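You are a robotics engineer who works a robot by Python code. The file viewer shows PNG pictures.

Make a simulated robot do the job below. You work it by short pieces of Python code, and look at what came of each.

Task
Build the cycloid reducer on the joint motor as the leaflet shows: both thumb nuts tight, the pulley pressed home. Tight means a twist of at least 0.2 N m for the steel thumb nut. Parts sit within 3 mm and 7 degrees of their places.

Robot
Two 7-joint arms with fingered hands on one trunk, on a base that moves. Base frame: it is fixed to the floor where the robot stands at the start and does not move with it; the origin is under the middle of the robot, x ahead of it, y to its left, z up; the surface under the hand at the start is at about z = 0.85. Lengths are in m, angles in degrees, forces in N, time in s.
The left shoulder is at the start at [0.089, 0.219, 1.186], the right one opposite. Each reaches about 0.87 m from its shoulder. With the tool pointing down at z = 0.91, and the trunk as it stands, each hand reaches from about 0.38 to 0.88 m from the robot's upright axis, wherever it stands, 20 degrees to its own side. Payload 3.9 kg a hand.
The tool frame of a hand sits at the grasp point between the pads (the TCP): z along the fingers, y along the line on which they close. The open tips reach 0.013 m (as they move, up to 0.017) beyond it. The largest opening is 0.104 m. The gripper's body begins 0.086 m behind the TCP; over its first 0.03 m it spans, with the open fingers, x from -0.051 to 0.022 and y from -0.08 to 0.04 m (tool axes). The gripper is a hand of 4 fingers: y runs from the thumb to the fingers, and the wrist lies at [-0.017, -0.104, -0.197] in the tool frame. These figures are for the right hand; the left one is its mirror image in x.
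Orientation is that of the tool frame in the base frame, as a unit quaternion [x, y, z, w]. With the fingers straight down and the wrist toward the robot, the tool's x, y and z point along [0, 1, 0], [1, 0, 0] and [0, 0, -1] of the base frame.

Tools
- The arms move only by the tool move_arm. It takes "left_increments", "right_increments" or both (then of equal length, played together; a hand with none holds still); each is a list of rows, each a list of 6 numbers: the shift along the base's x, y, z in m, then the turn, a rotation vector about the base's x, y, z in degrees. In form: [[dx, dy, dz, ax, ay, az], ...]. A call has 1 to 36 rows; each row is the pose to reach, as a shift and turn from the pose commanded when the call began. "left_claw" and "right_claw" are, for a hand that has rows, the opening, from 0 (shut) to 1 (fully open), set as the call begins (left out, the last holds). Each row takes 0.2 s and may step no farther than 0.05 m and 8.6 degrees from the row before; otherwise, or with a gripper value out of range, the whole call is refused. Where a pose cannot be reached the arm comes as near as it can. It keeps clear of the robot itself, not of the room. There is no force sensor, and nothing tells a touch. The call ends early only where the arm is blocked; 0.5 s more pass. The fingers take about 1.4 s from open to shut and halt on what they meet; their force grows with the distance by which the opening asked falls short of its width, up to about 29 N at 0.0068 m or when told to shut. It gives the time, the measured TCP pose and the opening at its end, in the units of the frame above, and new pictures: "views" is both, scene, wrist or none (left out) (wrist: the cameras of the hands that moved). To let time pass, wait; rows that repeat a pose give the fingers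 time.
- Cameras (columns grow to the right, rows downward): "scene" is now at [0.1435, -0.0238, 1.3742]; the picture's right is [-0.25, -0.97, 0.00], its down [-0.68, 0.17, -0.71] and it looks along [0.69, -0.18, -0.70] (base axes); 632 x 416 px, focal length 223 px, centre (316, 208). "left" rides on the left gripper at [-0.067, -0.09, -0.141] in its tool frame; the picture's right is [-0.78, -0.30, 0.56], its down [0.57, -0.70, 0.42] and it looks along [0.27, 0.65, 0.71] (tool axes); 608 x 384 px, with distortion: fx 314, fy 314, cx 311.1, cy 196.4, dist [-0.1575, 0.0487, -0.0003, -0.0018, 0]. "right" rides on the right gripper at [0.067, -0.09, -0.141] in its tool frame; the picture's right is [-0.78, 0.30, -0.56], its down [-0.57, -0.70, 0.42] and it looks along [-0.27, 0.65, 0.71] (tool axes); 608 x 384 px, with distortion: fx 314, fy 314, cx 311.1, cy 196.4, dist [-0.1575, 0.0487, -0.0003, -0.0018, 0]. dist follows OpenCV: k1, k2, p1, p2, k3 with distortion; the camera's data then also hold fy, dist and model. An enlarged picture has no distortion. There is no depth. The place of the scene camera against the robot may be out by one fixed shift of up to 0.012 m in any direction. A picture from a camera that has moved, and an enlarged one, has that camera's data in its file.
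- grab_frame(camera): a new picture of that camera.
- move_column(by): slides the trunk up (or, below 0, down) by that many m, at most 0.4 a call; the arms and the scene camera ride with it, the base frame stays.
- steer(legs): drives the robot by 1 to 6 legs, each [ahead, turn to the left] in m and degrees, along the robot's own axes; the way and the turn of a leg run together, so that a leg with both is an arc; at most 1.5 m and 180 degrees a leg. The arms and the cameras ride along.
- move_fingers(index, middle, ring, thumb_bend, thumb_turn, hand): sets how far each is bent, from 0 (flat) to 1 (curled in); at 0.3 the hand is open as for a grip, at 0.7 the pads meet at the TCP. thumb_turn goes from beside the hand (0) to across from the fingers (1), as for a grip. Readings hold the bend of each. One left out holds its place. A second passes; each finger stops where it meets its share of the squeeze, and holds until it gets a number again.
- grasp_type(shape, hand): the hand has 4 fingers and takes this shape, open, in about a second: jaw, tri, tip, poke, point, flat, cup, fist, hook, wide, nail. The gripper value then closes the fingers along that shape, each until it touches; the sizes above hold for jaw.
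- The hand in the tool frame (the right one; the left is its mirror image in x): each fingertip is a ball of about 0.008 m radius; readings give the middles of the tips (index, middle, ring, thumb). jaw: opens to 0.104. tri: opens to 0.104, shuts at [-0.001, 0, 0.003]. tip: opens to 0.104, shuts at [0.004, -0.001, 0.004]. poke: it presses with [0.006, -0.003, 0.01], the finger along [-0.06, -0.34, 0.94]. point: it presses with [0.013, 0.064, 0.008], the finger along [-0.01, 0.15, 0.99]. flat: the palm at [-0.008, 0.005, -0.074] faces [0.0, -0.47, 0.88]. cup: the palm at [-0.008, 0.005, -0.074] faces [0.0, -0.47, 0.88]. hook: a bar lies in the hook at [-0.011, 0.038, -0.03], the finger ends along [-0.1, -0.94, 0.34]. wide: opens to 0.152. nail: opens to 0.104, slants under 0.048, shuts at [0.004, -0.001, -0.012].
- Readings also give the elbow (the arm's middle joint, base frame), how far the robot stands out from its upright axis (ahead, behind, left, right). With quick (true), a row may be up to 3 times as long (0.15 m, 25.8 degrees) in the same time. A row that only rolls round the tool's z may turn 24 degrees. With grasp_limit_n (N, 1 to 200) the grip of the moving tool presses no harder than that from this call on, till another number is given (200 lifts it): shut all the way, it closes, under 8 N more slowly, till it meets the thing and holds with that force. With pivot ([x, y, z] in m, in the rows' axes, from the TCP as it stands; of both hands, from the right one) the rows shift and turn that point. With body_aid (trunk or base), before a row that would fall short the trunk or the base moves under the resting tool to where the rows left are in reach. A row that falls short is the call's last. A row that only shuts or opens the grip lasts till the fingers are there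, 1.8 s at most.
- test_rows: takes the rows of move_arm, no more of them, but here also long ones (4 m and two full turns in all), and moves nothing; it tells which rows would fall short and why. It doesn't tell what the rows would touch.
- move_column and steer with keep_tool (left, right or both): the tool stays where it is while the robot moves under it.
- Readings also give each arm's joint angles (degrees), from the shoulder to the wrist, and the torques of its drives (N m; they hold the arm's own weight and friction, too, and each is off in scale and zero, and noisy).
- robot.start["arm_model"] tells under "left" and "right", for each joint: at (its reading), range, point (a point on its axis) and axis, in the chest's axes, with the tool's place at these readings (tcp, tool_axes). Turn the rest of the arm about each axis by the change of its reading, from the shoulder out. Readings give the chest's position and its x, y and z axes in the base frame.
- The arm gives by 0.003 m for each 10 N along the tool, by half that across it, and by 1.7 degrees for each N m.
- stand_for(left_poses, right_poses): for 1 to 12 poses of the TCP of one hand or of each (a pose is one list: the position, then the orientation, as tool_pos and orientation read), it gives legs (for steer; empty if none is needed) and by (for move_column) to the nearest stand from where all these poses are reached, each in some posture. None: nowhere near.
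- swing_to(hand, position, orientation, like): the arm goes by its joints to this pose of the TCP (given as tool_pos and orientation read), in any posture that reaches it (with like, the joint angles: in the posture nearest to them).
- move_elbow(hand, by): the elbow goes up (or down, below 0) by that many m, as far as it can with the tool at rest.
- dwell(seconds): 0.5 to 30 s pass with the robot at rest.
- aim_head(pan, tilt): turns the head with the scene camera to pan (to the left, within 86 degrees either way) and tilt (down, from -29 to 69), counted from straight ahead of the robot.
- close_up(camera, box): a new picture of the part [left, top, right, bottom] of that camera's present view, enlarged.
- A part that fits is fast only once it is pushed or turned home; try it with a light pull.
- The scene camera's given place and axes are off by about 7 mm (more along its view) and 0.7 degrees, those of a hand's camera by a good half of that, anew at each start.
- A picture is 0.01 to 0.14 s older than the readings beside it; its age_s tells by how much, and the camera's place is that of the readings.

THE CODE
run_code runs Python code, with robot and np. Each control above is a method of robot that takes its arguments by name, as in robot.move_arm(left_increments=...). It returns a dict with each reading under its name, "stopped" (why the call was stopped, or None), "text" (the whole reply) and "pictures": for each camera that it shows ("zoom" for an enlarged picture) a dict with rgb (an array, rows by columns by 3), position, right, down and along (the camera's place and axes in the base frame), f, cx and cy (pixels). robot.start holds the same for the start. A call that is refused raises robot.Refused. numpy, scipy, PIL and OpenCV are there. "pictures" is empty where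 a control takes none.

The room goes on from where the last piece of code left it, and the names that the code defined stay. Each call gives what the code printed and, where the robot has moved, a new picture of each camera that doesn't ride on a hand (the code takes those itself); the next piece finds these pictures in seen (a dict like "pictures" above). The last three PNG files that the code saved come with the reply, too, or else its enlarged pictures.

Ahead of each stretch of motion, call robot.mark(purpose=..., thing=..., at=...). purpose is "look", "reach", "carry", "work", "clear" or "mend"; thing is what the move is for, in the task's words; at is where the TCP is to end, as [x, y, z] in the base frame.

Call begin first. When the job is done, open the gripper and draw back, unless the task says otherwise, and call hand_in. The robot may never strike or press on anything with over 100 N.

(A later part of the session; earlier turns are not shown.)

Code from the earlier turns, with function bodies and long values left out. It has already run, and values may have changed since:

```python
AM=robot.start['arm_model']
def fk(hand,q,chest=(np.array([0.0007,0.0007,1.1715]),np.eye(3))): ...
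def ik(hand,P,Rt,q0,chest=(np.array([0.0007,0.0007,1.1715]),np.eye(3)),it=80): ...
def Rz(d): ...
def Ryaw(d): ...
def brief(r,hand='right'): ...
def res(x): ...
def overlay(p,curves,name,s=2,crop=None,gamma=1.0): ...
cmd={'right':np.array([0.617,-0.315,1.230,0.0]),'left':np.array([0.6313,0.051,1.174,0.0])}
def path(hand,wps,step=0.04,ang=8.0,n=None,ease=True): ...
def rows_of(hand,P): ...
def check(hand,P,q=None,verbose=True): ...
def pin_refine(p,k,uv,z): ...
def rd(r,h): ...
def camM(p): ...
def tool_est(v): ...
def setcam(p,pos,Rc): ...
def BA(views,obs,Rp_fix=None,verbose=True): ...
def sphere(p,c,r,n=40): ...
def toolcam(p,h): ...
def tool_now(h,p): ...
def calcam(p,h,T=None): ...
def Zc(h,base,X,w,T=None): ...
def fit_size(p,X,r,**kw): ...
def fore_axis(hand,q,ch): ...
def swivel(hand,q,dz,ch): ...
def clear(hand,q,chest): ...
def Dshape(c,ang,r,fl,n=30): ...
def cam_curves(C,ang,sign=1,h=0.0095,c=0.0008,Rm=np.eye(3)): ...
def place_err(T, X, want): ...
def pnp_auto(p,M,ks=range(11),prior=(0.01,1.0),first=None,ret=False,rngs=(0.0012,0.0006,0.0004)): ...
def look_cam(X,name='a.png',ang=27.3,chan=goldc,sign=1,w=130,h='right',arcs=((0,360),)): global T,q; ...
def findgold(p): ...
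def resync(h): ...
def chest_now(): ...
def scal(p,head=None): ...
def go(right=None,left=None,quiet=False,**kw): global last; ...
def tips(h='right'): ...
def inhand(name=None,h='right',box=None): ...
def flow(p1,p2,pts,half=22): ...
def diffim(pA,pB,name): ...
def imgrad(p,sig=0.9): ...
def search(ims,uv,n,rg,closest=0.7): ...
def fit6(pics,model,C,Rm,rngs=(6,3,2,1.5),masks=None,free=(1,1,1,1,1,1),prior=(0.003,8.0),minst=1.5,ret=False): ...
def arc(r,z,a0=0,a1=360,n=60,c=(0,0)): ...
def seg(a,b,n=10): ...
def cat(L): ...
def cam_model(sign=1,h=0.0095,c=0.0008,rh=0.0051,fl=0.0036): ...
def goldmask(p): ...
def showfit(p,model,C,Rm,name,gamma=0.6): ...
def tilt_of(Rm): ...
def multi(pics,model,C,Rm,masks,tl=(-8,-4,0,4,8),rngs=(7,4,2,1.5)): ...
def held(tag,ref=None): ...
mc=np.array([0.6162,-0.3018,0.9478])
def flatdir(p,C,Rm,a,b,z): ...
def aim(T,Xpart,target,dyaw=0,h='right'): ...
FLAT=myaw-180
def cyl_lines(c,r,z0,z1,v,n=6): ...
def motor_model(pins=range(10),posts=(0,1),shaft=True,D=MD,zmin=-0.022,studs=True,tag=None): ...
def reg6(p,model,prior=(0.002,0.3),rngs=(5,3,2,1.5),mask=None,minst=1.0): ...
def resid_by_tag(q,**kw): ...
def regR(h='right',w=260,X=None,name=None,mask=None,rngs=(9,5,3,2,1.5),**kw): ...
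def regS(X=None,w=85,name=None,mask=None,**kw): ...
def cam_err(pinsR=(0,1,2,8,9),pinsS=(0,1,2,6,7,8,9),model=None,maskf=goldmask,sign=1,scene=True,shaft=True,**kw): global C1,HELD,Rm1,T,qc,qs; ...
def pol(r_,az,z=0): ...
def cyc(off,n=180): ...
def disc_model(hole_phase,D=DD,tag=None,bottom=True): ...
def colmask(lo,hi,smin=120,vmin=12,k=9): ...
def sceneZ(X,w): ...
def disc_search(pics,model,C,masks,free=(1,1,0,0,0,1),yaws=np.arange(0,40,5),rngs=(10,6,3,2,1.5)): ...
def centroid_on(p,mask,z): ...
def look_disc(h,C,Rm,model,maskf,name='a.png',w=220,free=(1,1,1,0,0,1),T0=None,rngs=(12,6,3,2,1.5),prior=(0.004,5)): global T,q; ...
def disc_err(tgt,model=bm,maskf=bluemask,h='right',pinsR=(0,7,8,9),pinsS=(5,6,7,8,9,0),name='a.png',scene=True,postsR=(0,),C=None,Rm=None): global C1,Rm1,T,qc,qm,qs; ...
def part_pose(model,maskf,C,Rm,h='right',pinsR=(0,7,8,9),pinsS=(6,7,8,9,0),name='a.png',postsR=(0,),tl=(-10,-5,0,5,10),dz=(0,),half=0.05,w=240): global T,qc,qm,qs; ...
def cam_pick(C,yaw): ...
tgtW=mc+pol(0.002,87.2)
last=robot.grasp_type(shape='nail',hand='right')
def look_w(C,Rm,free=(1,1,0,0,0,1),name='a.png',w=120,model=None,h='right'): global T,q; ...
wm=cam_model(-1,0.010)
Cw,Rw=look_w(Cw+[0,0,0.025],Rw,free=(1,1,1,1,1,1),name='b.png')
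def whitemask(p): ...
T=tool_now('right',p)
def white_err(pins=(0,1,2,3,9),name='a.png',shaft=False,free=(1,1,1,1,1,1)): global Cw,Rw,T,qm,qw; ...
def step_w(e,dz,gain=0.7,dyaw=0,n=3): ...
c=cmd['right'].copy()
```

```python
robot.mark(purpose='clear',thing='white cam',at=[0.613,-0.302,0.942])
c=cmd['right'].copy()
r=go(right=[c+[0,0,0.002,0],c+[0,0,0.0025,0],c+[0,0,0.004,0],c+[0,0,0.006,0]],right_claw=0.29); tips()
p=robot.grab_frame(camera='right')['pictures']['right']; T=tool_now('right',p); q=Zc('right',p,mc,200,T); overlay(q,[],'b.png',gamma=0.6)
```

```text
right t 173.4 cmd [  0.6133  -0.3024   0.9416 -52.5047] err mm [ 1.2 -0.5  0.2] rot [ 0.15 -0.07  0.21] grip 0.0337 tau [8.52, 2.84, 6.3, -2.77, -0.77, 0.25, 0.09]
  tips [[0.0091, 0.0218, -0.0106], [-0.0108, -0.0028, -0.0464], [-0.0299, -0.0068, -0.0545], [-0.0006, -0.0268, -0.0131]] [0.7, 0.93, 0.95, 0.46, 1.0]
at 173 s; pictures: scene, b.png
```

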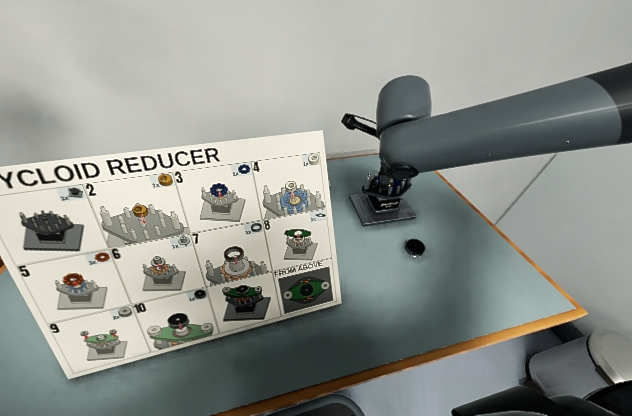

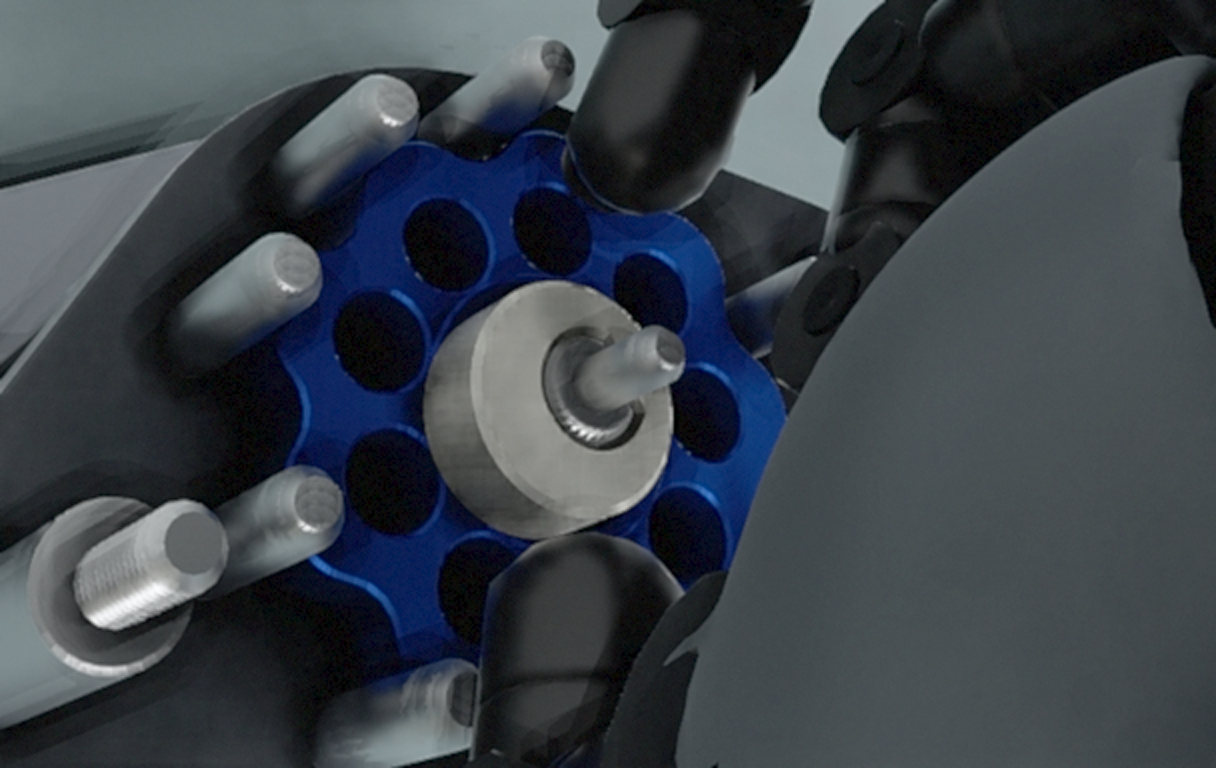

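```python
T,qm,Rx=regR(pins=(0,1,2,3),posts=[0],shaft=False,w=240)
C=tgtW+[0,0,-0.0033]; qw=Zc('right',Rx,C,120,T)
Cw,Rw,info=fit6([qw],wm,C,Rz(FLAT),rngs=(8,5,3,2,1.5),prior=(0.002,5),minst=0.8); print('white',(Cw-mc)*1e3,tilt_of(Rw),info); showfit(qw,wm,Cw,Rw,'a.png')
brief(last,'left'); brief(last,'right')
Co=np.array([0.673,0.2445,0.8592])
q=np.array(last['left_joint angles'])
c=cmd['left']
hov=np.r_[Co[:2],0.92,-88.4]
P=path('left',[[0.67,0.35,1.15,-45],[0.678,0.29,1.02,-80],hov],step=0.04); q=check('left',P); q=check('left',[np.r_[Co[:2],0.863,-88.4]],q)
t=robot.test_rows(left_increments=rows_of('left',np.vstack([P,[np.r_[Co[:2],0.863,-88.4]]]))); print(t['text'][:300])
sv=cmd['left'].copy(); cmd['left']=np.r_[Co[:2],0.863,-88.4]
for yw in (-52.8,-12.8):
    P2=path('left',[[0.68,0.243,0.95,-88],[0.70,0.19,1.04,-80],[0.71,-0.05,1.05,-62],[0.68,-0.24,1.02,yw-5],[0.617,-0.30,0.995,yw],[0.616,-0.30,0.96,yw]],step=0.04); q2=check('left',P2,q)
cmd['left']=sv
```

```text
reg right (128, 149) tool [ 0.6148 -0.304   0.9401] vs read [ 0.8 -1.2 -1.2] vs cmd [ 1.6 -1.6 -1.6] rot [-0.73  0.05  0.16]
white [-0.0293  2.2311 -2.9328] (array([-0. ,  1.5]), -93.9) (160, 189)
t 173.4 stopped None
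  left tool_pos [0.6532, 0.3782, 1.2011]
  left orientation [0.786, 0.618, -0.001, 0.002]
  left grip_width 0.1038
  left shape jaw
  left bend [0.3, 0.3, 0.3, 0.3, 0.98]
  left fingertips [[-0.012, 0.0582, 0.0034], [0.0112, 0.0596, 0.0048], [0.0346, 0.0598, -0.001], [0.0, -0.0603, 0.0009]]
  left joint angles [-29.8, 127.9, 58.2, 81.6, 121.4, -76.7, 4.7]
  left joint torques [10.07, 8.45, 7.4, -1.91, -0.92, 0.93, -0.15]
  left elbow [0.2426, 0.435, 1.2425]
  chest [0.1056, -0.0078, 1.0662] base [0.1021, -0.0088, 0.0]
t 173.4 stopped None
  right tool_pos [0.6145, -0.3029, 0.9418]
  right orientation [0.946, 0.323, 0.001, -0.001]
  right grip_width 0.0337
  right shape nail
  right bend [0.7, 0.93, 0.95, 0.46, 1.0]
  right fingertips [[0.0091, 0.0218, -0.0106], [-0.0108, -0.0028, -0.0464], [-0.0299, -0.0068, -0.0545], [-0.0006, -0.0268, -0.0131]]
  right joint angles [-33.4, 135.7, 37.0, 129.3, 82.5, -74.4, 116.4]
  right joint torques [8.52, 2.84, 6.3, -2.77, -0.77, 0.25, 0.09]
  right elbow [0.2687, -0.43, 1.2539]
  chest [0.1056, -0.0078, 1.0662] base [0.1021, -0.0088, 0.0]
IK fails at [  0.673    0.2445   0.92   -88.4   ] 0.001482469845120261
left 13 rows; min clearance {'fore': 0.07, 'wrist': 0.127, 'upper': 0.238, 'hand': 0.114, 'cam': 0.066, 'low': 1.206, 'motor': 0.581} end q [-66. 147.  61.  76. 161. -68. -80.] elbow [0.3494 0.3875 1.206 ]
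IK fails at [  0.673    0.2445   0.863  -88.4   ] 0.016401379002510975
left 1 rows; min clearance {'fore': 0.04, 'wrist': 0.11, 'upper': 0.238, 'hand': 0.131, 'cam': 0.083, 'low': 1.203, 'motor': 0.566} end q [-66. 147.  55.  82. 164. -59. -85.] elbow [0.3493 0.3896 1.2032]
left hand would fall short: row 14 (row 14: joint 1, 2 at its end (1 is at the shoulder); short by 0.056 m and 0.0 degrees; another posture of the arm reaches the last pose; with body_aid the robot looks for a place from which the rows are in reach)
left fingertips at the last pose, as now bent (bas
IK fails at [  0.6739   0.2444   0.8844 -88.3755] 0.010706421446021757
IK fails at [  0.677    0.2438   0.9231 -88.2083] 0.003782527723398206
IK fails at [  0.6816   0.2416   0.9616 -87.7343] 0.0010481845949395186
IK fails at [  0.6886   0.229    0.9975 -85.6073] 0.002079781008596896
IK fails at [  0.6963   0.2078   1.029  -82.3545] 0.006165042959592979
IK fails at [  0.7017   0.173    1.042  -78.1022] 0.011520599944677891
IK fails at [  0.7046   0.1343   1.0451 -74.3007] 0.01899275143409546
IK fails at [  0.7066   0.0956   1.0471 -70.9391] 0.02974214735719758
IK fails at [  0.7081   0.0568   1.0485 -67.9466] 0.04370292369051513
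IK fails at [  0.7092   0.0179   1.0494 -65.3383] 0.06067271126126671
IK fails at [  0.7098  -0.0209   1.0499 -63.1948] 0.08036959644039235
IK fails at [  0.7099  -0.0598   1.0499 -61.6939] 0.1024126142973862
IK fails at [  0.7079  -0.0985   1.0473 -60.7664] 0.12540601850043875
IK fails at [  0.7037  -0.1368   1.0422 -60.1079] 0.148819314134943
IK fails at [  0.6973  -0.1745   1.0354 -59.5063] 0.17255405769333532
IK fails at [  0.6888  -0.2115   1.0272 -58.7409] 0.19645438088745862
IK fails at [  0.6764  -0.2471   1.0182 -57.4342] 0.2195322816167251
IK fails at [  0.6504  -0.275    1.0116 -55.2734] 0.32262021976253263
IK fails at [  0.6209  -0.2976   1.0009 -53.0545] 0.33867039746742783
IK fails at [  0.6161  -0.3      0.9736 -52.8   ] 0.34362211683200644
IK fails at [  0.616  -0.3     0.96  -52.8  ] 0.3461886003564891
left 21 rows; min clearance {'fore': 0.05, 'wrist': 0.083, 'upper': 0.238, 'hand': 0.006, 'cam': 0.057, 'low': 1.204, 'motor': 0.398} end q [-66. 147.  93. 117.  71. -39.  65.] elbow [0.3455 0.3806 1.2202]
IK fails at [  0.6739   0.2444   0.8843 -88.3756] 0.010716601101055694
IK fails at [  0.677    0.2438   0.923  -88.2091] 0.0037973414519220264
IK fails at [  0.6816   0.2417   0.9614 -87.7412] 0.0010518561654045359
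IK fails at [  0.6885   0.2292   0.9973 -85.6267] 0.0020609171666468324
IK fails at [  0.6962   0.2081   1.0287 -82.3894] 0.0061162271653203235
IK fails at [  0.7017   0.1734   1.042  -78.3189] 0.011689010463067641
IK fails at [  0.7045   0.1348   1.045  -75.4557] 0.020307136091972825
IK fails at [  0.7065   0.0962   1.047  -73.0844] 0.03205045903804785
IK fails at [  0.708    0.0574   1.0484 -70.7565] 0.04637782023582252
IK fails at [  0.7091   0.0187   1.0493 -68.1951] 0.0629201192956316
IK fails at [  0.7098  -0.0201   1.0499 -65.0912] 0.08136534822280138
IK fails at [  0.7099  -0.0589   1.0499 -60.8234] 0.10135016391670446
IK fails at [  0.7083  -0.0962   1.0477 -53.6119] 0.12117534444167911
IK fails at [  0.7053  -0.1263   1.0441 -45.8554] 0.13933880429625708
IK fails at [  0.7014  -0.1536   1.0397 -38.0989] 0.15841272690274577
IK fails at [  0.6962  -0.1809   1.0342 -30.3424] 0.18217468617030266
IK fails at [  0.6887  -0.2117   1.0271 -22.5859] 0.22536997548595453
IK fails at [  0.6763  -0.2473   1.0182 -17.0535] 0.2685250191103175
IK fails at [  0.6502  -0.275    1.0117 -14.6544] 0.2905446612094796
IK fails at [  0.6209  -0.2976   1.0008 -12.965 ] 0.35413057991503727
IK fails at [  0.6161  -0.3      0.9736 -12.8   ] 0.3351629615292399
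IK fails at [  0.616  -0.3     0.96  -12.8  ] 0.3539085841399221
left 22 rows; min clearance {'fore': 0.05, 'wrist': 0.088, 'upper': 0.238, 'hand': 0.042, 'cam': 0.057, 'low': 1.204, 'motor': 0.401} end q [-54. 147.  79. 123.  70. -52. 108.] elbow [0.3297 0.3729 1.2465]
at 173 s; pictures: scene, a.png
```

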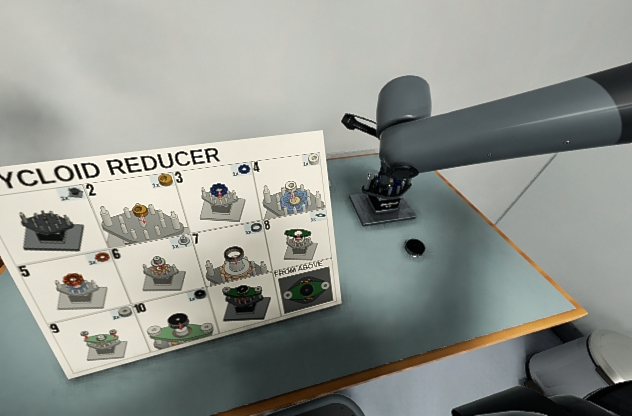

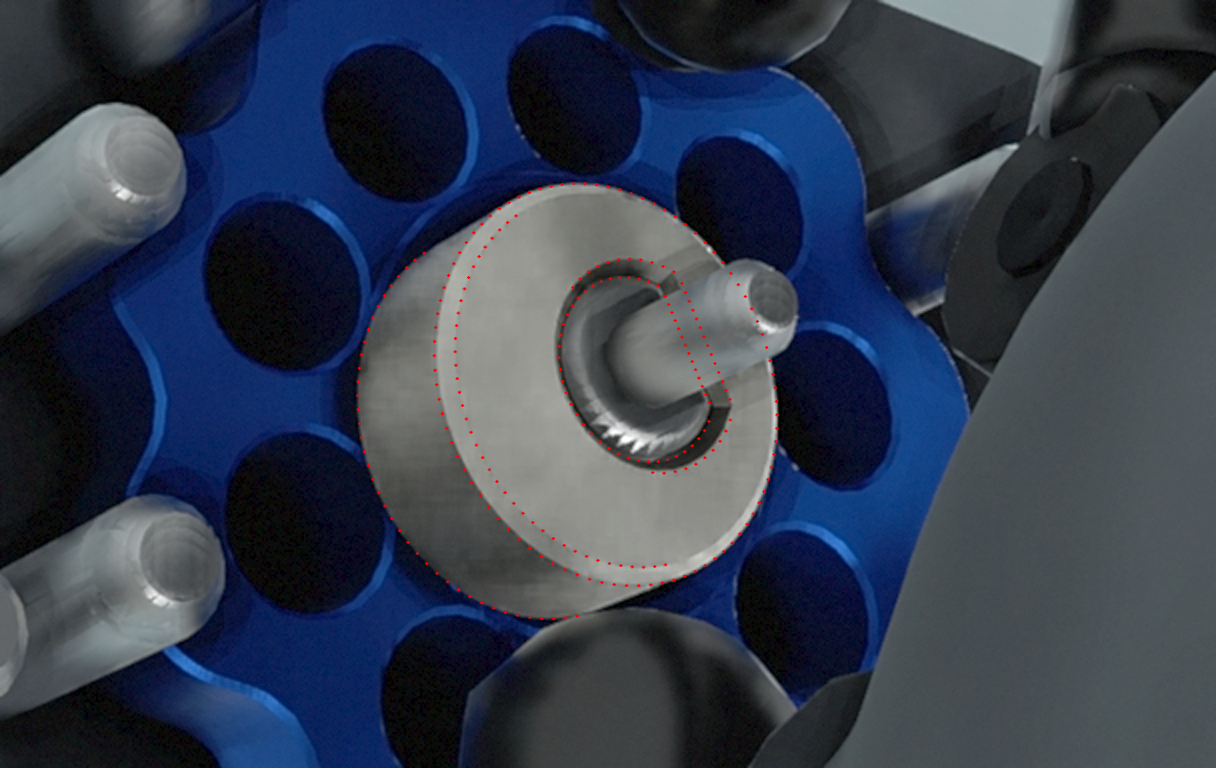

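```python
rng=np.random.default_rng(0)
def sols(hand,pose,ch,n=60):
    rg=np.array(AM[hand]['range']); out=[]
    for k in range(n):
        q,e=ik(hand,np.array(pose[:3]),Ryaw(pose[3]),rg[:,0]+rng.random(7)*(rg[:,1]-rg[:,0]),ch)
        if e<1e-4:
            c=clear(hand,q,ch); mg=np.minimum(q-rg[:,0],rg[:,1]-q).min(); out.append((q,c,mg,fk(hand,q,ch)[2][3]))
    return out
ch=chest_now()
np.set_printoptions(linewidth=200)
for pose in ([0.673,0.2445,0.863,-88.4],[0.616,-0.30,0.96,-52.8],[0.616,-0.30,0.96,-12.8]):
    print(pose)
    S_=sols('left',pose,ch,80); S_.sort(key=lambda s:(s[0][1]>90,s[3][2]))
    for q,c,mg,el in S_[::2]: print(np.round(q).astype(int),'fore %.3f upper %.3f wrist %.3f'%(c['fore'],c['upper'],c['wrist']),'mg',round(mg),np.round(el,3))
```

```text
[0.673, 0.2445, 0.863, -88.4]
[  36   30    5   94   73 -115  -56] fore 0.037 upper 0.060 wrist 0.102 mg 0 [0.378 0.34  0.89 ]
[  38   30   12   73 -118  115  101] fore 0.052 upper 0.058 wrist 0.150 mg 0 [0.385 0.34  0.898]
[  36   42   -5   94   85 -105  -54] fore 0.056 upper 0.108 wrist 0.100 mg 10 [0.366 0.385 0.917]
[ 39  47 -10  71 -93 100 105] fore 0.110 upper 0.126 wrist 0.150 mg 15 [0.37  0.401 0.942]
[ 37  50 -11  94  93 -98 -54] fore 0.061 upper 0.139 wrist 0.100 mg 17 [0.36  0.411 0.943]
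[ 38  54 -16  94  97 -94 -54] fore 0.062 upper 0.155 wrist 0.100 mg 21 [0.357 0.423 0.96 ]
[ 43  59 -28  72 -77  90 104] fore 0.128 upper 0.164 wrist 0.150 mg 25 [0.363 0.43  0.985]
[ 44  60 -31  72 -75  88 104] fore 0.129 upper 0.168 wrist 0.150 mg 27 [0.362 0.434 0.992]
[ 44  64 -28  94 107 -85 -56] fore 0.063 upper 0.186 wrist 0.102 mg 30 [0.352 0.445 1.006]
[ 51  68 -46  73 -63  81 102] fore 0.133 upper 0.189 wrist 0.150 mg 34 [0.359 0.446 1.03 ]
[ 59  75 -52  94 122 -74 -61] fore 0.060 upper 0.214 wrist 0.106 mg 41 [0.352 0.456 1.075]
[101 -13 118  95 108 115  31] fore 0.003 upper 0.072 wrist 0.125 mg 0 [0.458 0.083 1.087]
[101 -12 119  95 108 114  30] fore 0.001 upper 0.074 wrist 0.124 mg 1 [0.458 0.083 1.09 ]
[ 71  76 -80  76 -43  70  94] fore 0.130 upper 0.213 wrist 0.150 mg 45 [0.36  0.45  1.098]
[104 -11 123  95 105 112  30] fore 0.002 upper 0.080 wrist 0.124 mg 3 [0.458 0.085 1.105]
[ 108   -6  125   73  -74 -106 -130] fore 0.007 upper 0.089 wrist 0.150 mg 9 [0.462 0.101 1.132]
[  94   76 -116   80  -24   62   84] fore 0.119 upper 0.224 wrist 0.150 mg 31 [0.366 0.433 1.157]
[ 101   76 -107   90  149  -60  -77] fore 0.051 upper 0.229 wrist 0.121 mg 15 [0.367 0.424 1.181]
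[ 118    6  147   72  -95  -93 -131] fore 0.049 upper 0.124 wrist 0.150 mg 0 [0.457 0.133 1.192]
[ 110   72 -139   82   -8   59   74] fore 0.106 upper 0.224 wrist 0.150 mg 8 [0.375 0.41  1.198]
[121   6 147  95  83  91  28] fore 0.008 upper 0.136 wrist 0.122 mg 0 [0.451 0.13  1.204]
[0.616, -0.3, 0.96, -52.8]
[ 69 -23 -29  70  21 -90  15] fore 0.039 upper 0.067 wrist 0.098 mg 0 [0.401 0.039 0.97 ]
[ 69 -23 -29  70  21 -90  15] fore 0.039 upper 0.067 wrist 0.098 mg 0 [0.401 0.039 0.97 ]
[ 69 -23 -29  70  21 -90  15] fore 0.039 upper 0.067 wrist 0.098 mg 0 [0.401 0.039 0.97 ]
[ 81  -3 -50  76  49 -79  31] fore 0.013 upper 0.042 wrist 0.098 mg 20 [0.459 0.101 1.026]
[  87    0  -44   57 -123   74 -167] fore 0.002 upper 0.051 wrist 0.095 mg 5 [0.466 0.107 1.059]
[  90    2  -50   57 -116   71 -165] fore 0.002 upper 0.057 wrist 0.096 mg 7 [0.47  0.112 1.077]
[  96    6  -61   56 -105   65 -163] fore 0.015 upper 0.069 wrist 0.097 mg 9 [0.471 0.118 1.106]
[ 103    9  -72   56  -92   59 -162] fore 0.038 upper 0.087 wrist 0.097 mg 10 [0.468 0.121 1.139]
[ 105   10  -77   56  -87   56 -162] fore 0.046 upper 0.095 wrist 0.097 mg 10 [0.466 0.12  1.15 ]
[107  13 -80  80  81 -55  44] fore 0.054 upper 0.099 wrist 0.094 mg 36 [0.467 0.132 1.16 ]
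[ 115   11  -92   57  -69   48 -164] fore 0.066 upper 0.126 wrist 0.096 mg 8 [0.452 0.115 1.189]
[ 127   10 -112   60  -42   37 -172] fore 0.071 upper 0.174 wrist 0.093 mg 0 [0.426 0.098 1.232]
[ 127   10 -112   60  -42   37 -172] fore 0.071 upper 0.174 wrist 0.093 mg 0 [0.426 0.098 1.232]
[ 129   11 -103   79  110  -35   41] fore 0.079 upper 0.191 wrist 0.095 mg 34 [0.416 0.099 1.248]
[ 156  -11 -137   62 -158  -32  -11] fore 0.135 upper 0.291 wrist 0.098 mg 6 [ 0.303 -0.009  1.262]
[ 138    6 -129   65   -9   29  172] fore 0.062 upper 0.221 wrist 0.080 mg 0 [0.391 0.073 1.263]
[ 146    1 -139   71   20   26  154] fore 0.048 upper 0.254 wrist 0.062 mg 8 [0.358 0.047 1.276]
[ 153   -6 -147   76   46   28  138] fore 0.038 upper 0.282 wrist 0.047 mg 0 [0.324 0.018 1.277]
[0.616, -0.3, 0.96, -12.8]
code9:26: RuntimeWarning: divide by zero encountered in scalar divide
  dq*=min(1,12/np.abs(dq).max()); q=np.clip(q+dq,rg[:,0],rg[:,1])
[ 76 -23 -40  64  12 -99  58] fore 0.048 upper 0.077 wrist 0.153 mg 0 [0.403 0.027 0.996]
[ 76 -23 -40  64  12 -99  58] fore 0.048 upper 0.077 wrist 0.153 mg 0 [0.403 0.027 0.996]
[ 76 -23 -40  64  12 -99  58] fore 0.048 upper 0.077 wrist 0.153 mg 0 [0.403 0.027 0.996]
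[  93   -7  -45   55 -143   90 -125] fore 0.034 upper 0.075 wrist 0.138 mg 16 [0.45  0.068 1.079]
[  96   -5  -49   54 -137   88 -123] fore 0.038 upper 0.080 wrist 0.139 mg 18 [0.451 0.071 1.092]
[ 106    0  -66   52 -117   80 -118] fore 0.060 upper 0.105 wrist 0.144 mg 23 [0.449 0.075 1.14 ]
[128   4 -97  76  91 -61  89] fore 0.110 upper 0.181 wrist 0.152 mg 27 [0.412 0.069 1.228]
[ 134    3 -104   75   99  -56   88] fore 0.121 upper 0.209 wrist 0.152 mg 26 [0.392 0.056 1.247]
[ 160  -16 -131   66  158  -38   63] fore 0.170 upper 0.310 wrist 0.153 mg 6 [ 0.278 -0.026  1.255]
[ 157  -12 -147   62   -1   40 -141] fore 0.113 upper 0.291 wrist 0.121 mg 0 [ 0.304 -0.008  1.262]
at 173 s; pictures: none, as the robot has not moved
```

```python
import warnings; warnings.filterwarnings('ignore')
print([k for k in robot.start.keys()])
print([ (k,v) for k,v in last.items() if k not in ('pictures','text') and not k.startswith(('left','right'))])
def pathfrom(start,wps,**kw):
    sv=cmd['left'].copy(); cmd['left']=np.array(start,float); P=path('left',wps,**kw); cmd['left']=sv; return P
def sim(hand,P,q,ch):
    rg=np.array(AM[hand]['range']); mn=dict(fore=9,upper=9,hand=9,cam=9,wrist=9); mg=999
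    for p in P:
        q,e=ik(hand,np.array(p[:3]),Ryaw(p[3]),q,ch,it=25)
        if e>1e-3: return None
        c=clear(hand,q,ch)
        for k in mn: mn[k]=min(mn[k],round(float(c[k]),3))
        mg=min(mg,np.minimum(q-rg[:,0],rg[:,1]-q).min())
    return q,mn,mg
import time; t0=time.time()
res=[]
for dz in (0,0.11,0.2):
    chz=(ch[0]+[0,0,dz],ch[1])
    for py in (-88.4,-128.4):
        pick=[0.673,0.2445,0.863,py]
        S_=[s for s in sols('left',pick,chz,40) if s[1]['fore']>0.055 and s[2]>8]
        S_.sort(key=lambda s:s[3][2])
        for q,c,mg,el in S_[::2]:
            for yw in (-52.8,-12.8):
                P2=pathfrom(pick,[[0.68,0.243,0.95,py],[0.70,0.19,1.05,py+8],[0.71,-0.05,1.06,0.5*(py+yw)],[0.68,-0.24,1.03,yw-5],[0.617,-0.30,0.995,yw],[0.616,-0.30,0.96,yw]],step=0.05,ang=12)
                o=sim('left',P2,q,chz)
                if o: res.append((min(o[1]['fore'],c['fore']),dz,py,yw,np.round(q).astype(int),np.round(o[0]).astype(int),o[1],round(o[2])))
res.sort(key=lambda r:-r[0])
for r_ in res[:25]: print(r_)
print(time.time()-t0)
```

```text
['stopped', 'text', 'time', 'left_tool_pos', 'left_orientation', 'left_grip_width', 'left_shape', 'left_bend', 'left_fingertips', 'left_joint angles', 'left_joint torques', 'left_elbow', 'right_tool_pos', 'right_orientation', 'right_grip_width', 'right_shape', 'right_bend', 'right_fingertips', 'right_joint angles', 'right_joint torques', 'right_elbow', 'trunk travel left (down, up)', 'robot x, y, heading', 'stands out', 'chest position', 'chest axes', 'head pan, tilt', 'pictures', 'arm_model']
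[('stopped', None), ('time', 173.4), ('trunk travel left (down, up)', [-0.518, 0.422]), ('robot x, y, heading', [0.1021, -0.0088, 0.0]), ('stands out', [0.629, 0.235, 0.517, 0.502]), ('chest position', [0.1056, -0.0078, 1.0662]), ('chest axes', [[1.0, 0.0014, 0.0001], [-0.0014, 1.0, 0.0003], [-0.0001, -0.0003, 1.0]]), ('head pan, tilt', [-14.1, 44.1])]
(0.088, 0.2, -88.4, -12.8, array([  84,   57, -136,   70,    6,   47,   55]), array([ 133,  -22, -131,   69,  106,  -30,  105]), {'fore': 0.088, 'upper': 0.247, 'hand': 0.119, 'cam': 0.062, 'wrist': 0.088}, 0)
(0.074, 0.2, -88.4, -52.8, array([ 46,  57, -65,  59, -57,  64,  83]), array([ 119,   -8, -136,   60,  -12,   12,  172]), {'fore': 0.074, 'upper': 0.167, 'hand': 0.098, 'cam': 0.062, 'wrist': 0.08}, 0)
(0.074, 0.2, -88.4, -52.8, array([  64,   62, -101,   64,  -27,   53,   72]), array([ 119,   -8, -136,   60,  -12,   12,  172]), {'fore': 0.074, 'upper': 0.24, 'hand': 0.098, 'cam': 0.062, 'wrist': 0.08}, 0)
(np.float64(0.07216157308055687), 0.2, -128.4, -52.8, array([ 65,  45, -98,  37, -40,  85,  43]), array([ 119,   -8, -136,   60,  -12,   12,  172]), {'fore': 0.074, 'upper': 0.163, 'hand': 0.098, 'cam': 0.082, 'wrist': 0.08}, 0)
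(0.071, 0.11, -88.4, -52.8, array([  84,   69, -118,   76,  -18,   53,   73]), array([ 129,   -1, -132,   66,  -11,   18,  172]), {'fore': 0.071, 'upper': 0.239, 'hand': 0.098, 'cam': 0.062, 'wrist': 0.08}, 0)
(0.071, 0.11, -128.4, -52.8, array([ 60,  51, -65,  48, -65,  96,  56]), array([ 129,   -1, -132,   66,  -11,   18,  172]), {'fore': 0.071, 'upper': 0.108, 'hand': 0.098, 'cam': 0.082, 'wrist': 0.08}, 0)
(0.071, 0.11, -128.4, -52.8, array([ 64,  53, -76,  49, -56,  93,  55]), array([ 129,   -1, -132,   66,  -11,   18,  172]), {'fore': 0.071, 'upper': 0.127, 'hand': 0.098, 'cam': 0.082, 'wrist': 0.08}, 0)
(0.071, 0.11, -128.4, -52.8, array([  75,   55, -100,   52,  -38,   86,   50]), array([ 129,   -1, -132,   66,  -11,   18,  172]), {'fore': 0.071, 'upper': 0.163, 'hand': 0.098, 'cam': 0.082, 'wrist': 0.08}, 0)
(0.069, 0.11, -128.4, -52.8, array([ 58,  50, -62,  48, -67,  97,  57]), array([ 129,   -1, -132,   66,  -11,   18,  172]), {'fore': 0.069, 'upper': 0.103, 'hand': 0.098, 'cam': 0.082, 'wrist': 0.08}, 0)
(0.062, 0, -88.4, -52.8, array([ 61,  74, -65,  75, -51,  74,  98]), array([ 138,    6, -129,   65,   -9,   29,  172]), {'fore': 0.062, 'upper': 0.098, 'hand': 0.098, 'cam': 0.062, 'wrist': 0.08}, 0)
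(0.062, 0, -128.4, -52.8, array([ 78,  61, -86,  57, -46,  97,  60]), array([ 138,    6, -129,   65,   -9,   29,  172]), {'fore': 0.062, 'upper': 0.107, 'hand': 0.098, 'cam': 0.082, 'wrist': 0.08}, 0)
(0.06, 0.11, -88.4, -52.8, array([  93,   66, -133,   78,   -6,   51,   66]), array([ 133,   -3, -137,   69,    7,   16,  159]), {'fore': 0.06, 'upper': 0.24, 'hand': 0.098, 'cam': 0.062, 'wrist': 0.067}, 10)
(0.06, 0.2, -88.4, -52.8, array([  78,   59, -125,   68,   -5,   48,   61]), array([ 122,   -9, -140,   64,    7,    9,  157]), {'fore': 0.06, 'upper': 0.245, 'hand': 0.098, 'cam': 0.062, 'wrist': 0.065}, 7)
(np.float64(0.05857300465970941), 0.2, -88.4, -52.8, array([ 58,  63, -76,  79, 125, -55, -80]), array([  97,    3, -102,   74,   65,  -35,   59]), {'fore': 0.061, 'upper': 0.189, 'hand': 0.098, 'cam': 0.062, 'wrist': 0.084}, 26)
(np.float64(0.05857300465970941), 0.2, -88.4, -12.8, array([ 58,  63, -76,  79, 125, -55, -80]), array([ 95,  -6, -99,  69,  57, -63,  97]), {'fore': 0.069, 'upper': 0.181, 'hand': 0.119, 'cam': 0.062, 'wrist': 0.089}, 17)
(0.057, 0.11, -128.4, -52.8, array([  90,   51, -134,   56,  -12,   80,   40]), array([ 134,   -3, -138,   70,   12,   15,  156]), {'fore': 0.057, 'upper': 0.172, 'hand': 0.098, 'cam': 0.082, 'wrist': 0.064}, 9)
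(0.05, 0, -128.4, -52.8, array([  61,   57,  -43,   76,  115, -106,  -92]), array([106,  12, -79,  80,  80, -56,  44]), {'fore': 0.05, 'upper': 0.085, 'hand': 0.098, 'cam': 0.082, 'wrist': 0.094}, 0)
(0.05, 0, -128.4, -12.8, array([  61,   57,  -43,   76,  115, -106,  -92]), array([113,   4, -83,  75,  73, -74,  87]), {'fore': 0.05, 'upper': 0.098, 'hand': 0.12, 'cam': 0.086, 'wrist': 0.097}, 0)
(0.047, 0.2, -88.4, -52.8, array([  84,   57, -136,   70,    6,   47,   55]), array([ 124,  -11, -141,   67,   26,    7,  142]), {'fore': 0.047, 'upper': 0.247, 'hand': 0.098, 'cam': 0.062, 'wrist': 0.05}, 5)
(0.041, 0, -88.4, -52.8, array([ 53,  69, -51,  74, -60,  79, 101]), array([ 138,    6, -129,   65,   -9,   29,  172]), {'fore': 0.041, 'upper': 0.081, 'hand': 0.098, 'cam': 0.062, 'wrist': 0.08}, 0)
(0.038, 0, -128.4, -52.8, array([ 67,  57, -62,  55, -62, 104,  64]), array([ 138,    6, -129,   65,   -9,   29,  172]), {'fore': 0.038, 'upper': 0.082, 'hand': 0.098, 'cam': 0.082, 'wrist': 0.08}, 0)
(0.001, 0, -88.4, -12.8, array([  36,   41,   -4,   94,   84, -106,  -54]), array([ 86, -11, -54,  69,  34, -95,  70]), {'fore': 0.001, 'upper': 0.025, 'hand': 0.119, 'cam': 0.062, 'wrist': 0.096}, 1)
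(0.0, 0, -88.4, -52.8, array([  36,   41,   -4,   94,   84, -106,  -54]), array([ 79,  -5, -48,  76,  46, -81,  30]), {'fore': 0.0, 'upper': 0.027, 'hand': 0.098, 'cam': 0.062, 'wrist': 0.096}, 1)
10.039389610290527
at 173 s; pictures: none, as the robot has not moved
```

```python
t0=time.time(); res=[]
for dz in (0.2,0.26,0.32):
    chz=(ch[0]+[0,0,dz],ch[1])
    for py in (-48.4,-88.4,-128.4):
        pick=[0.673,0.2445,0.863,py]
        S_=[s for s in sols('left',pick,chz,60) if s[1]['fore']>0.055 and s[2]>5]
        S_.sort(key=lambda s:s[3][2])
        for q,c,mg,el in S_[::2]:
            for yw in (-52.8,-12.8):
                P2=pathfrom(pick,[[0.68,0.243,0.95,py],[0.70,0.19,1.06,py+8],[0.71,-0.05,1.07,0.5*(py+yw)],[0.68,-0.24,1.04,yw-5],[0.617,-0.30,0.995,yw],[0.616,-0.30,0.96,yw]],step=0.05,ang=12)
                o=sim('left',P2,q,chz)
                if o: res.append((round(float(min(o[1]['fore'],c['fore'])),3),dz,py,yw,np.round(q).astype(int),np.round(o[0]).astype(int),o[1],round(o[2])))
res.sort(key=lambda r:-r[0])
for r_ in [r for r in res if r[-1]>=5][:22]: print(r_)
print(time.time()-t0)
```

```text
(0.068, 0.2, -88.4, -52.8, array([ 70,  62, -93,  77, 139, -50, -87]), array([ 131,  -16, -135,   72,  122,   -3,   52]), {'fore': 0.081, 'upper': 0.248, 'hand': 0.098, 'cam': 0.062, 'wrist': 0.09}, 7)
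(0.068, 0.26, -48.4, -52.8, array([  60,   65, -107,   79,  -13,   15,   89]), array([ 111,  -13, -142,   54,   -4,    9,  164]), {'fore': 0.068, 'upper': 0.28, 'hand': 0.074, 'cam': 0.021, 'wrist': 0.072}, 5)
(0.065, 0.2, -128.4, -52.8, array([  70,   47,  -88,   56,  132,  -81, -118]), array([ 131,  -17, -134,   71,  134,   -4,   41]), {'fore': 0.083, 'upper': 0.179, 'hand': 0.098, 'cam': 0.091, 'wrist': 0.096}, 6)
(0.061, 0.26, -128.4, -12.8, array([  61,   36,  -78,   40,  122,  -83, -123]), array([  98,  -13, -113,   62,   63,  -52,  104]), {'fore': 0.082, 'upper': 0.179, 'hand': 0.127, 'cam': 0.096, 'wrist': 0.096}, 10)
(0.058, 0.26, -128.4, -52.8, array([  61,   36,  -76,   41,  120,  -84, -122]), array([  98,   -4, -115,   67,   65,  -24,   68]), {'fore': 0.062, 'upper': 0.177, 'hand': 0.098, 'cam': 0.091, 'wrist': 0.075}, 19)
(0.058, 0.26, -128.4, -12.8, array([  61,   36,  -76,   41,  120,  -84, -122]), array([  92,  -12, -108,   61,   57,  -56,  101]), {'fore': 0.079, 'upper': 0.177, 'hand': 0.127, 'cam': 0.096, 'wrist': 0.098}, 11)
(0.058, 0.26, -128.4, -52.8, array([  61,   36,  -78,   40,  122,  -83, -123]), array([ 106,   -8, -126,   67,   69,  -15,   77]), {'fore': 0.058, 'upper': 0.178, 'hand': 0.098, 'cam': 0.091, 'wrist': 0.064}, 15)
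19.955811977386475
at 173 s; pictures: none, as the robot has not moved
```

```python
t0=time.time()
def best(hand,pose,chz,n=25):
    sg=-1
    S_=[s for s in sols(hand,pose,chz,n) if s[2]>8 and s[0][5]<0 and s[0][1]<100]
    if not S_: return None
    s=max(S_,key=lambda s:min(s[1]['fore'],s[1]['upper']-0.02)); return np.round(s[0]).astype(int),round(float(s[1]['fore']),3),round(float(s[1]['cam']),3),round(float(s[1]['hand']),3)
for dz in (0.1,0.2):
    chz=(ch[0]+[0,0,dz],ch[1]); print('dz',dz)
    for nm,hand,pose in (('orange','left',[0.673,0.2445,0.863,-88.4]),('orange','left',[0.673,0.2445,0.863,-128.4]),('bearing','left',[0.804,0.299,0.862,-45]),('bearing','left',[0.804,0.299,0.862,-15]),('bearing','left',[0.804,0.299,0.862,-75]),
                         ('hub','right',[0.727,-0.169,0.89,45]),('nutA','right',[0.729,-0.087,0.862,60]),('nutB','right',[0.838,-0.193,0.862,30]),('cover','right',[0.811,0.03,0.87,0]),('cover','right',[0.811,0.03,0.87,17]),('cover','left',[0.811,0.03,0.87,0])):
        print('  ',nm,hand,pose[3],best(hand,pose,chz))
print(time.time()-t0)
```

```text
dz 0.1
   orange left -88.4 (array([  92,   69, -111,   85,  152,  -52,  -86]), 0.065, 0.1, 0.15)
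   orange left -128.4 (array([  88,   55, -106,   67,  148,  -80, -116]), 0.065, 0.168, 0.184)
   bearing left -45 (array([ 50,  54, -42,  69,  89, -59, -33]), 0.079, 0.175, 0.211)
   bearing left -15 (array([ 46,  60, -51,  84,  63, -49,  19]), 0.058, 0.181, 0.167)
   bearing left -75 (array([ 66,  39, -43,  31, 101, -80, -79]), 0.048, 0.205, 0.264)
   hub right 45 (array([ 58,  67, -66, 104,  78, -44,   6]), 0.121, 0.116, 0.178)
   nutA right 60 (array([ 41,  37, -37,  93,  64, -67, -16]), 0.099, 0.117, 0.163)
   nutB right 30 (array([ 58,  47, -58,  73,  69, -49,   6]), 0.178, 0.214, 0.252)
   cover right 0 (array([ 107,   17, -130,   74,   78,  -34,   96]), 0.038, 0.196, 0.159)
   cover right 17 (array([ 71,  26, -74,  72,  47, -55,  54]), 0.051, 0.182, 0.168)
   cover left 0 (array([ 108,   28, -132,   83,   69,  -30,   99]), 0.042, 0.196, 0.16)
dz 0.2
   orange left -88.4 (array([  86,   -5,  126,   58,  -64,  -91, -134]), 0.061, 0.1, 0.15)
   orange left -128.4 (array([  78,   44, -107,   53,  148,  -77, -124]), 0.082, 0.168, 0.184)
   bearing left -45 (array([  75,   47, -106,   47,  154,  -36,  -63]), 0.091, 0.175, 0.211)
   bearing left -15 (array([ 67,  59, -98,  74,  71, -19,  33]), 0.048, 0.181, 0.167)
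   bearing left -75 None
   hub right 45 (array([ 102,   47, -133,   89,  156,   -5,  -40]), 0.126, 0.116, 0.178)
   nutA right 60 (array([ 53,  45, -68,  85,  78, -40, -15]), 0.095, 0.117, 0.163)
   nutB right 30 (array([ 66,  42, -85,  62,  84, -28,   5]), 0.167, 0.214, 0.252)
   cover right 0 (array([  86,   14, -117,   60,   60,  -39,   93]), 0.036, 0.196, 0.159)
   cover right 17 (array([  81,   19, -109,   61,   57,  -32,   72]), 0.036, 0.182, 0.168)
   cover left 0 (array([ 39,  -7, -14,  56, -12, -60,  31]), 0.003, 0.196, 0.16)
14.112972736358643
at 173 s; pictures: none, as the robot has not moved
```

```python
t0=time.time()
def sim2(hand,P,q,ch):
    rg=np.array(AM[hand]['range']); mn=dict(fore=9,upper=9,hand=9,cam=9,wrist=9); mg=999; s6=999
    for p in P:
        q,e=ik(hand,np.array(p[:3]),Ryaw(p[3]),q,ch,it=25)
        if e>1e-3: return None
        c=clear(hand,q,ch)
        for k in mn: mn[k]=min(mn[k],round(float(c[k]),3))
        mg=min(mg,np.minimum(q-rg[:,0],rg[:,1]-q).min()); s6=min(s6,abs(q[5]))
    return q,mn,round(mg),round(s6)
res=[]
for dz in (0.15,0.2):
    chz=(ch[0]+[0,0,dz],ch[1]); pick=[0.673,0.2445,0.863,-128.4]
    q0,_=ik('left',np.array(pick[:3]),Ryaw(pick[3]),[75,45,-100,55,140,-78,-120],chz)
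    for de in (-0.02,-0.01,0,0.01):
        q=swivel('left',q0,de,chz); c0=clear('left',q,chz)['fore']
        for zt in (1.03,1.08):
            for y1,y2 in ((-110,-60),(-95,-40),(-120,-85)):
                P2=pathfrom(pick,[[0.68,0.243,0.95,-125],[0.71,0.19,zt,y1],[0.72,-0.05,zt+0.005,y2],[0.68,-0.24,1.03,-20],[0.617,-0.30,0.995,-12.8],[0.616,-0.30,0.96,-12.8]],step=0.05,ang=12)
                o=sim2('left',P2,q,chz)
                if o: res.append((round(float(min(c0,o[1]['fore'])),3),dz,zt,y1,y2,np.round(q).astype(int),np.round(o[0]).astype(int),o[1]['fore'],o[1]['upper'],o[2],o[3]))
res.sort(key=lambda r:-r[0])
for r_ in res[:30]: print(r_)
print(time.time()-t0)
```

```text
(0.082, 0.2, 1.03, -110, -60, array([  78,   44, -107,   53,  148,  -77, -124]), array([ 134,  -23, -132,   69,  108,  -29,  104]), 0.101, 0.189, 0, 8)
(0.082, 0.2, 1.03, -95, -40, array([  78,   44, -107,   53,  148,  -77, -124]), array([ 134,  -23, -132,   69,  108,  -29,  104]), 0.097, 0.189, 0, 4)
(0.082, 0.2, 1.08, -110, -60, array([  78,   44, -107,   53,  148,  -77, -124]), array([ 134,  -23, -132,   69,  108,  -29,  104]), 0.101, 0.189, 0, 11)
(0.082, 0.2, 1.08, -95, -40, array([  78,   44, -107,   53,  148,  -77, -124]), array([ 134,  -23, -132,   69,  108,  -29,  104]), 0.101, 0.188, 0, 9)
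(0.075, 0.2, 1.03, -110, -60, array([  75,   46,  -99,   54,  141,  -78, -121]), array([ 134,  -23, -132,   69,  108,  -29,  104]), 0.094, 0.185, 0, 7)
(0.075, 0.2, 1.03, -95, -40, array([  75,   46,  -99,   54,  141,  -78, -121]), array([ 134,  -23, -132,   69,  108,  -29,  104]), 0.094, 0.185, 0, 4)
(0.075, 0.2, 1.08, -95, -40, array([  75,   46,  -99,   54,  141,  -78, -121]), array([ 134,  -23, -132,   69,  108,  -29,  104]), 0.093, 0.185, 0, 8)
(0.074, 0.15, 1.03, -110, -60, array([  83,   50, -106,   61,  148,  -78, -120]), array([ 145,  -23, -132,   70,  128,  -27,   92]), 0.092, 0.183, 0, 13)
(0.074, 0.15, 1.03, -95, -40, array([  83,   50, -106,   61,  148,  -78, -120]), array([ 145,  -23, -132,   70,  128,  -27,   92]), 0.092, 0.183, 0, 10)
(0.074, 0.15, 1.03, -120, -85, array([  83,   50, -106,   61,  148,  -78, -120]), array([ 145,  -23, -132,   70,  128,  -27,   92]), 0.091, 0.183, 0, 14)
(0.074, 0.15, 1.08, -110, -60, array([  83,   50, -106,   61,  148,  -78, -120]), array([ 145,  -23, -132,   70,  128,  -27,   92]), 0.092, 0.183, 0, 16)
(0.074, 0.15, 1.08, -95, -40, array([  83,   50, -106,   61,  148,  -78, -120]), array([ 145,  -23, -132,   70,  128,  -27,   92]), 0.091, 0.182, 0, 15)
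(0.074, 0.15, 1.08, -120, -85, array([  83,   50, -106,   61,  148,  -78, -120]), array([ 145,  -23, -132,   70,  128,  -27,   92]), 0.091, 0.183, 0, 16)
(0.069, 0.15, 1.03, -110, -60, array([  80,   52,  -99,   62,  142,  -79, -117]), array([ 145,  -23, -132,   70,  128,  -27,   92]), 0.086, 0.181, 0, 12)
(0.069, 0.15, 1.03, -95, -40, array([  80,   52,  -99,   62,  142,  -79, -117]), array([ 145,  -23, -132,   70,  128,  -27,   92]), 0.086, 0.181, 0, 8)
(0.069, 0.15, 1.03, -120, -85, array([  80,   52,  -99,   62,  142,  -79, -117]), array([ 145,  -23, -132,   70,  128,  -27,   92]), 0.085, 0.181, 0, 14)
(0.069, 0.15, 1.08, -110, -60, array([  80,   52,  -99,   62,  142,  -79, -117]), array([ 145,  -23, -132,   70,  128,  -27,   92]), 0.086, 0.181, 0, 16)
(0.069, 0.15, 1.08, -95, -40, array([  80,   52,  -99,   62,  142,  -79, -117]), array([ 145,  -23, -132,   70,  128,  -27,   92]), 0.085, 0.18, 0, 14)
(0.069, 0.15, 1.08, -120, -85, array([  80,   52,  -99,   62,  142,  -79, -117]), array([ 145,  -23, -132,   70,  128,  -27,   92]), 0.085, 0.181, 0, 16)
(0.068, 0.2, 1.03, -110, -60, array([  72,   47,  -92,   55,  135,  -80, -119]), array([ 134,  -23, -132,   69,  108,  -29,  104]), 0.087, 0.182, 0, 5)
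(0.068, 0.2, 1.03, -95, -40, array([  72,   47,  -92,   55,  135,  -80, -119]), array([ 134,  -23, -132,   69,  108,  -29,  104]), 0.087, 0.182, 0, 0)
(0.068, 0.2, 1.03, -120, -85, array([  72,   47,  -92,   55,  135,  -80, -119]), array([ 134,  -23, -132,   69,  108,  -29,  104]), 0.087, 0.183, 0, 8)
(0.068, 0.2, 1.08, -110, -60, array([  72,   47,  -92,   55,  135,  -80, -119]), array([ 134,  -23, -132,   69,  108,  -29,  104]), 0.087, 0.182, 0, 9)
(0.068, 0.2, 1.08, -95, -40, array([  72,   47,  -92,   55,  135,  -80, -119]), array([ 134,  -23, -132,   69,  108,  -29,  104]), 0.087, 0.182, 0, 6)
(0.068, 0.2, 1.08, -120, -85, array([  72,   47,  -92,   55,  135,  -80, -119]), array([ 134,  -23, -132,   69,  108,  -29,  104]), 0.087, 0.182, 0, 10)
(0.064, 0.15, 1.03, -110, -60, array([  77,   52,  -93,   63,  138,  -81, -115]), array([ 145,  -23, -132,   70,  128,  -27,   92]), 0.08, 0.179, 0, 12)
(0.064, 0.15, 1.03, -95, -40, array([  77,   52,  -93,   63,  138,  -81, -115]), array([ 145,  -23, -132,   70,  128,  -27,   92]), 0.08, 0.179, 0, 7)
(0.064, 0.15, 1.03, -120, -85, array([  77,   52,  -93,   63,  138,  -81, -115]), array([ 145,  -23, -132,   70,  128,  -27,   92]), 0.08, 0.179, 0, 13)
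(0.064, 0.15, 1.08, -110, -60, array([  77,   52,  -93,   63,  138,  -81, -115]), array([ 145,  -23, -132,   70,  128,  -27,   92]), 0.08, 0.179, 0, 15)
(0.064, 0.15, 1.08, -95, -40, array([  77,   52,  -93,   63,  138,  -81, -115]), array([ 145,  -23, -132,   70,  128,  -27,   92]), 0.08, 0.178, 0, 16)
3.017052412033081
at 173 s; pictures: none, as the robot has not moved
```

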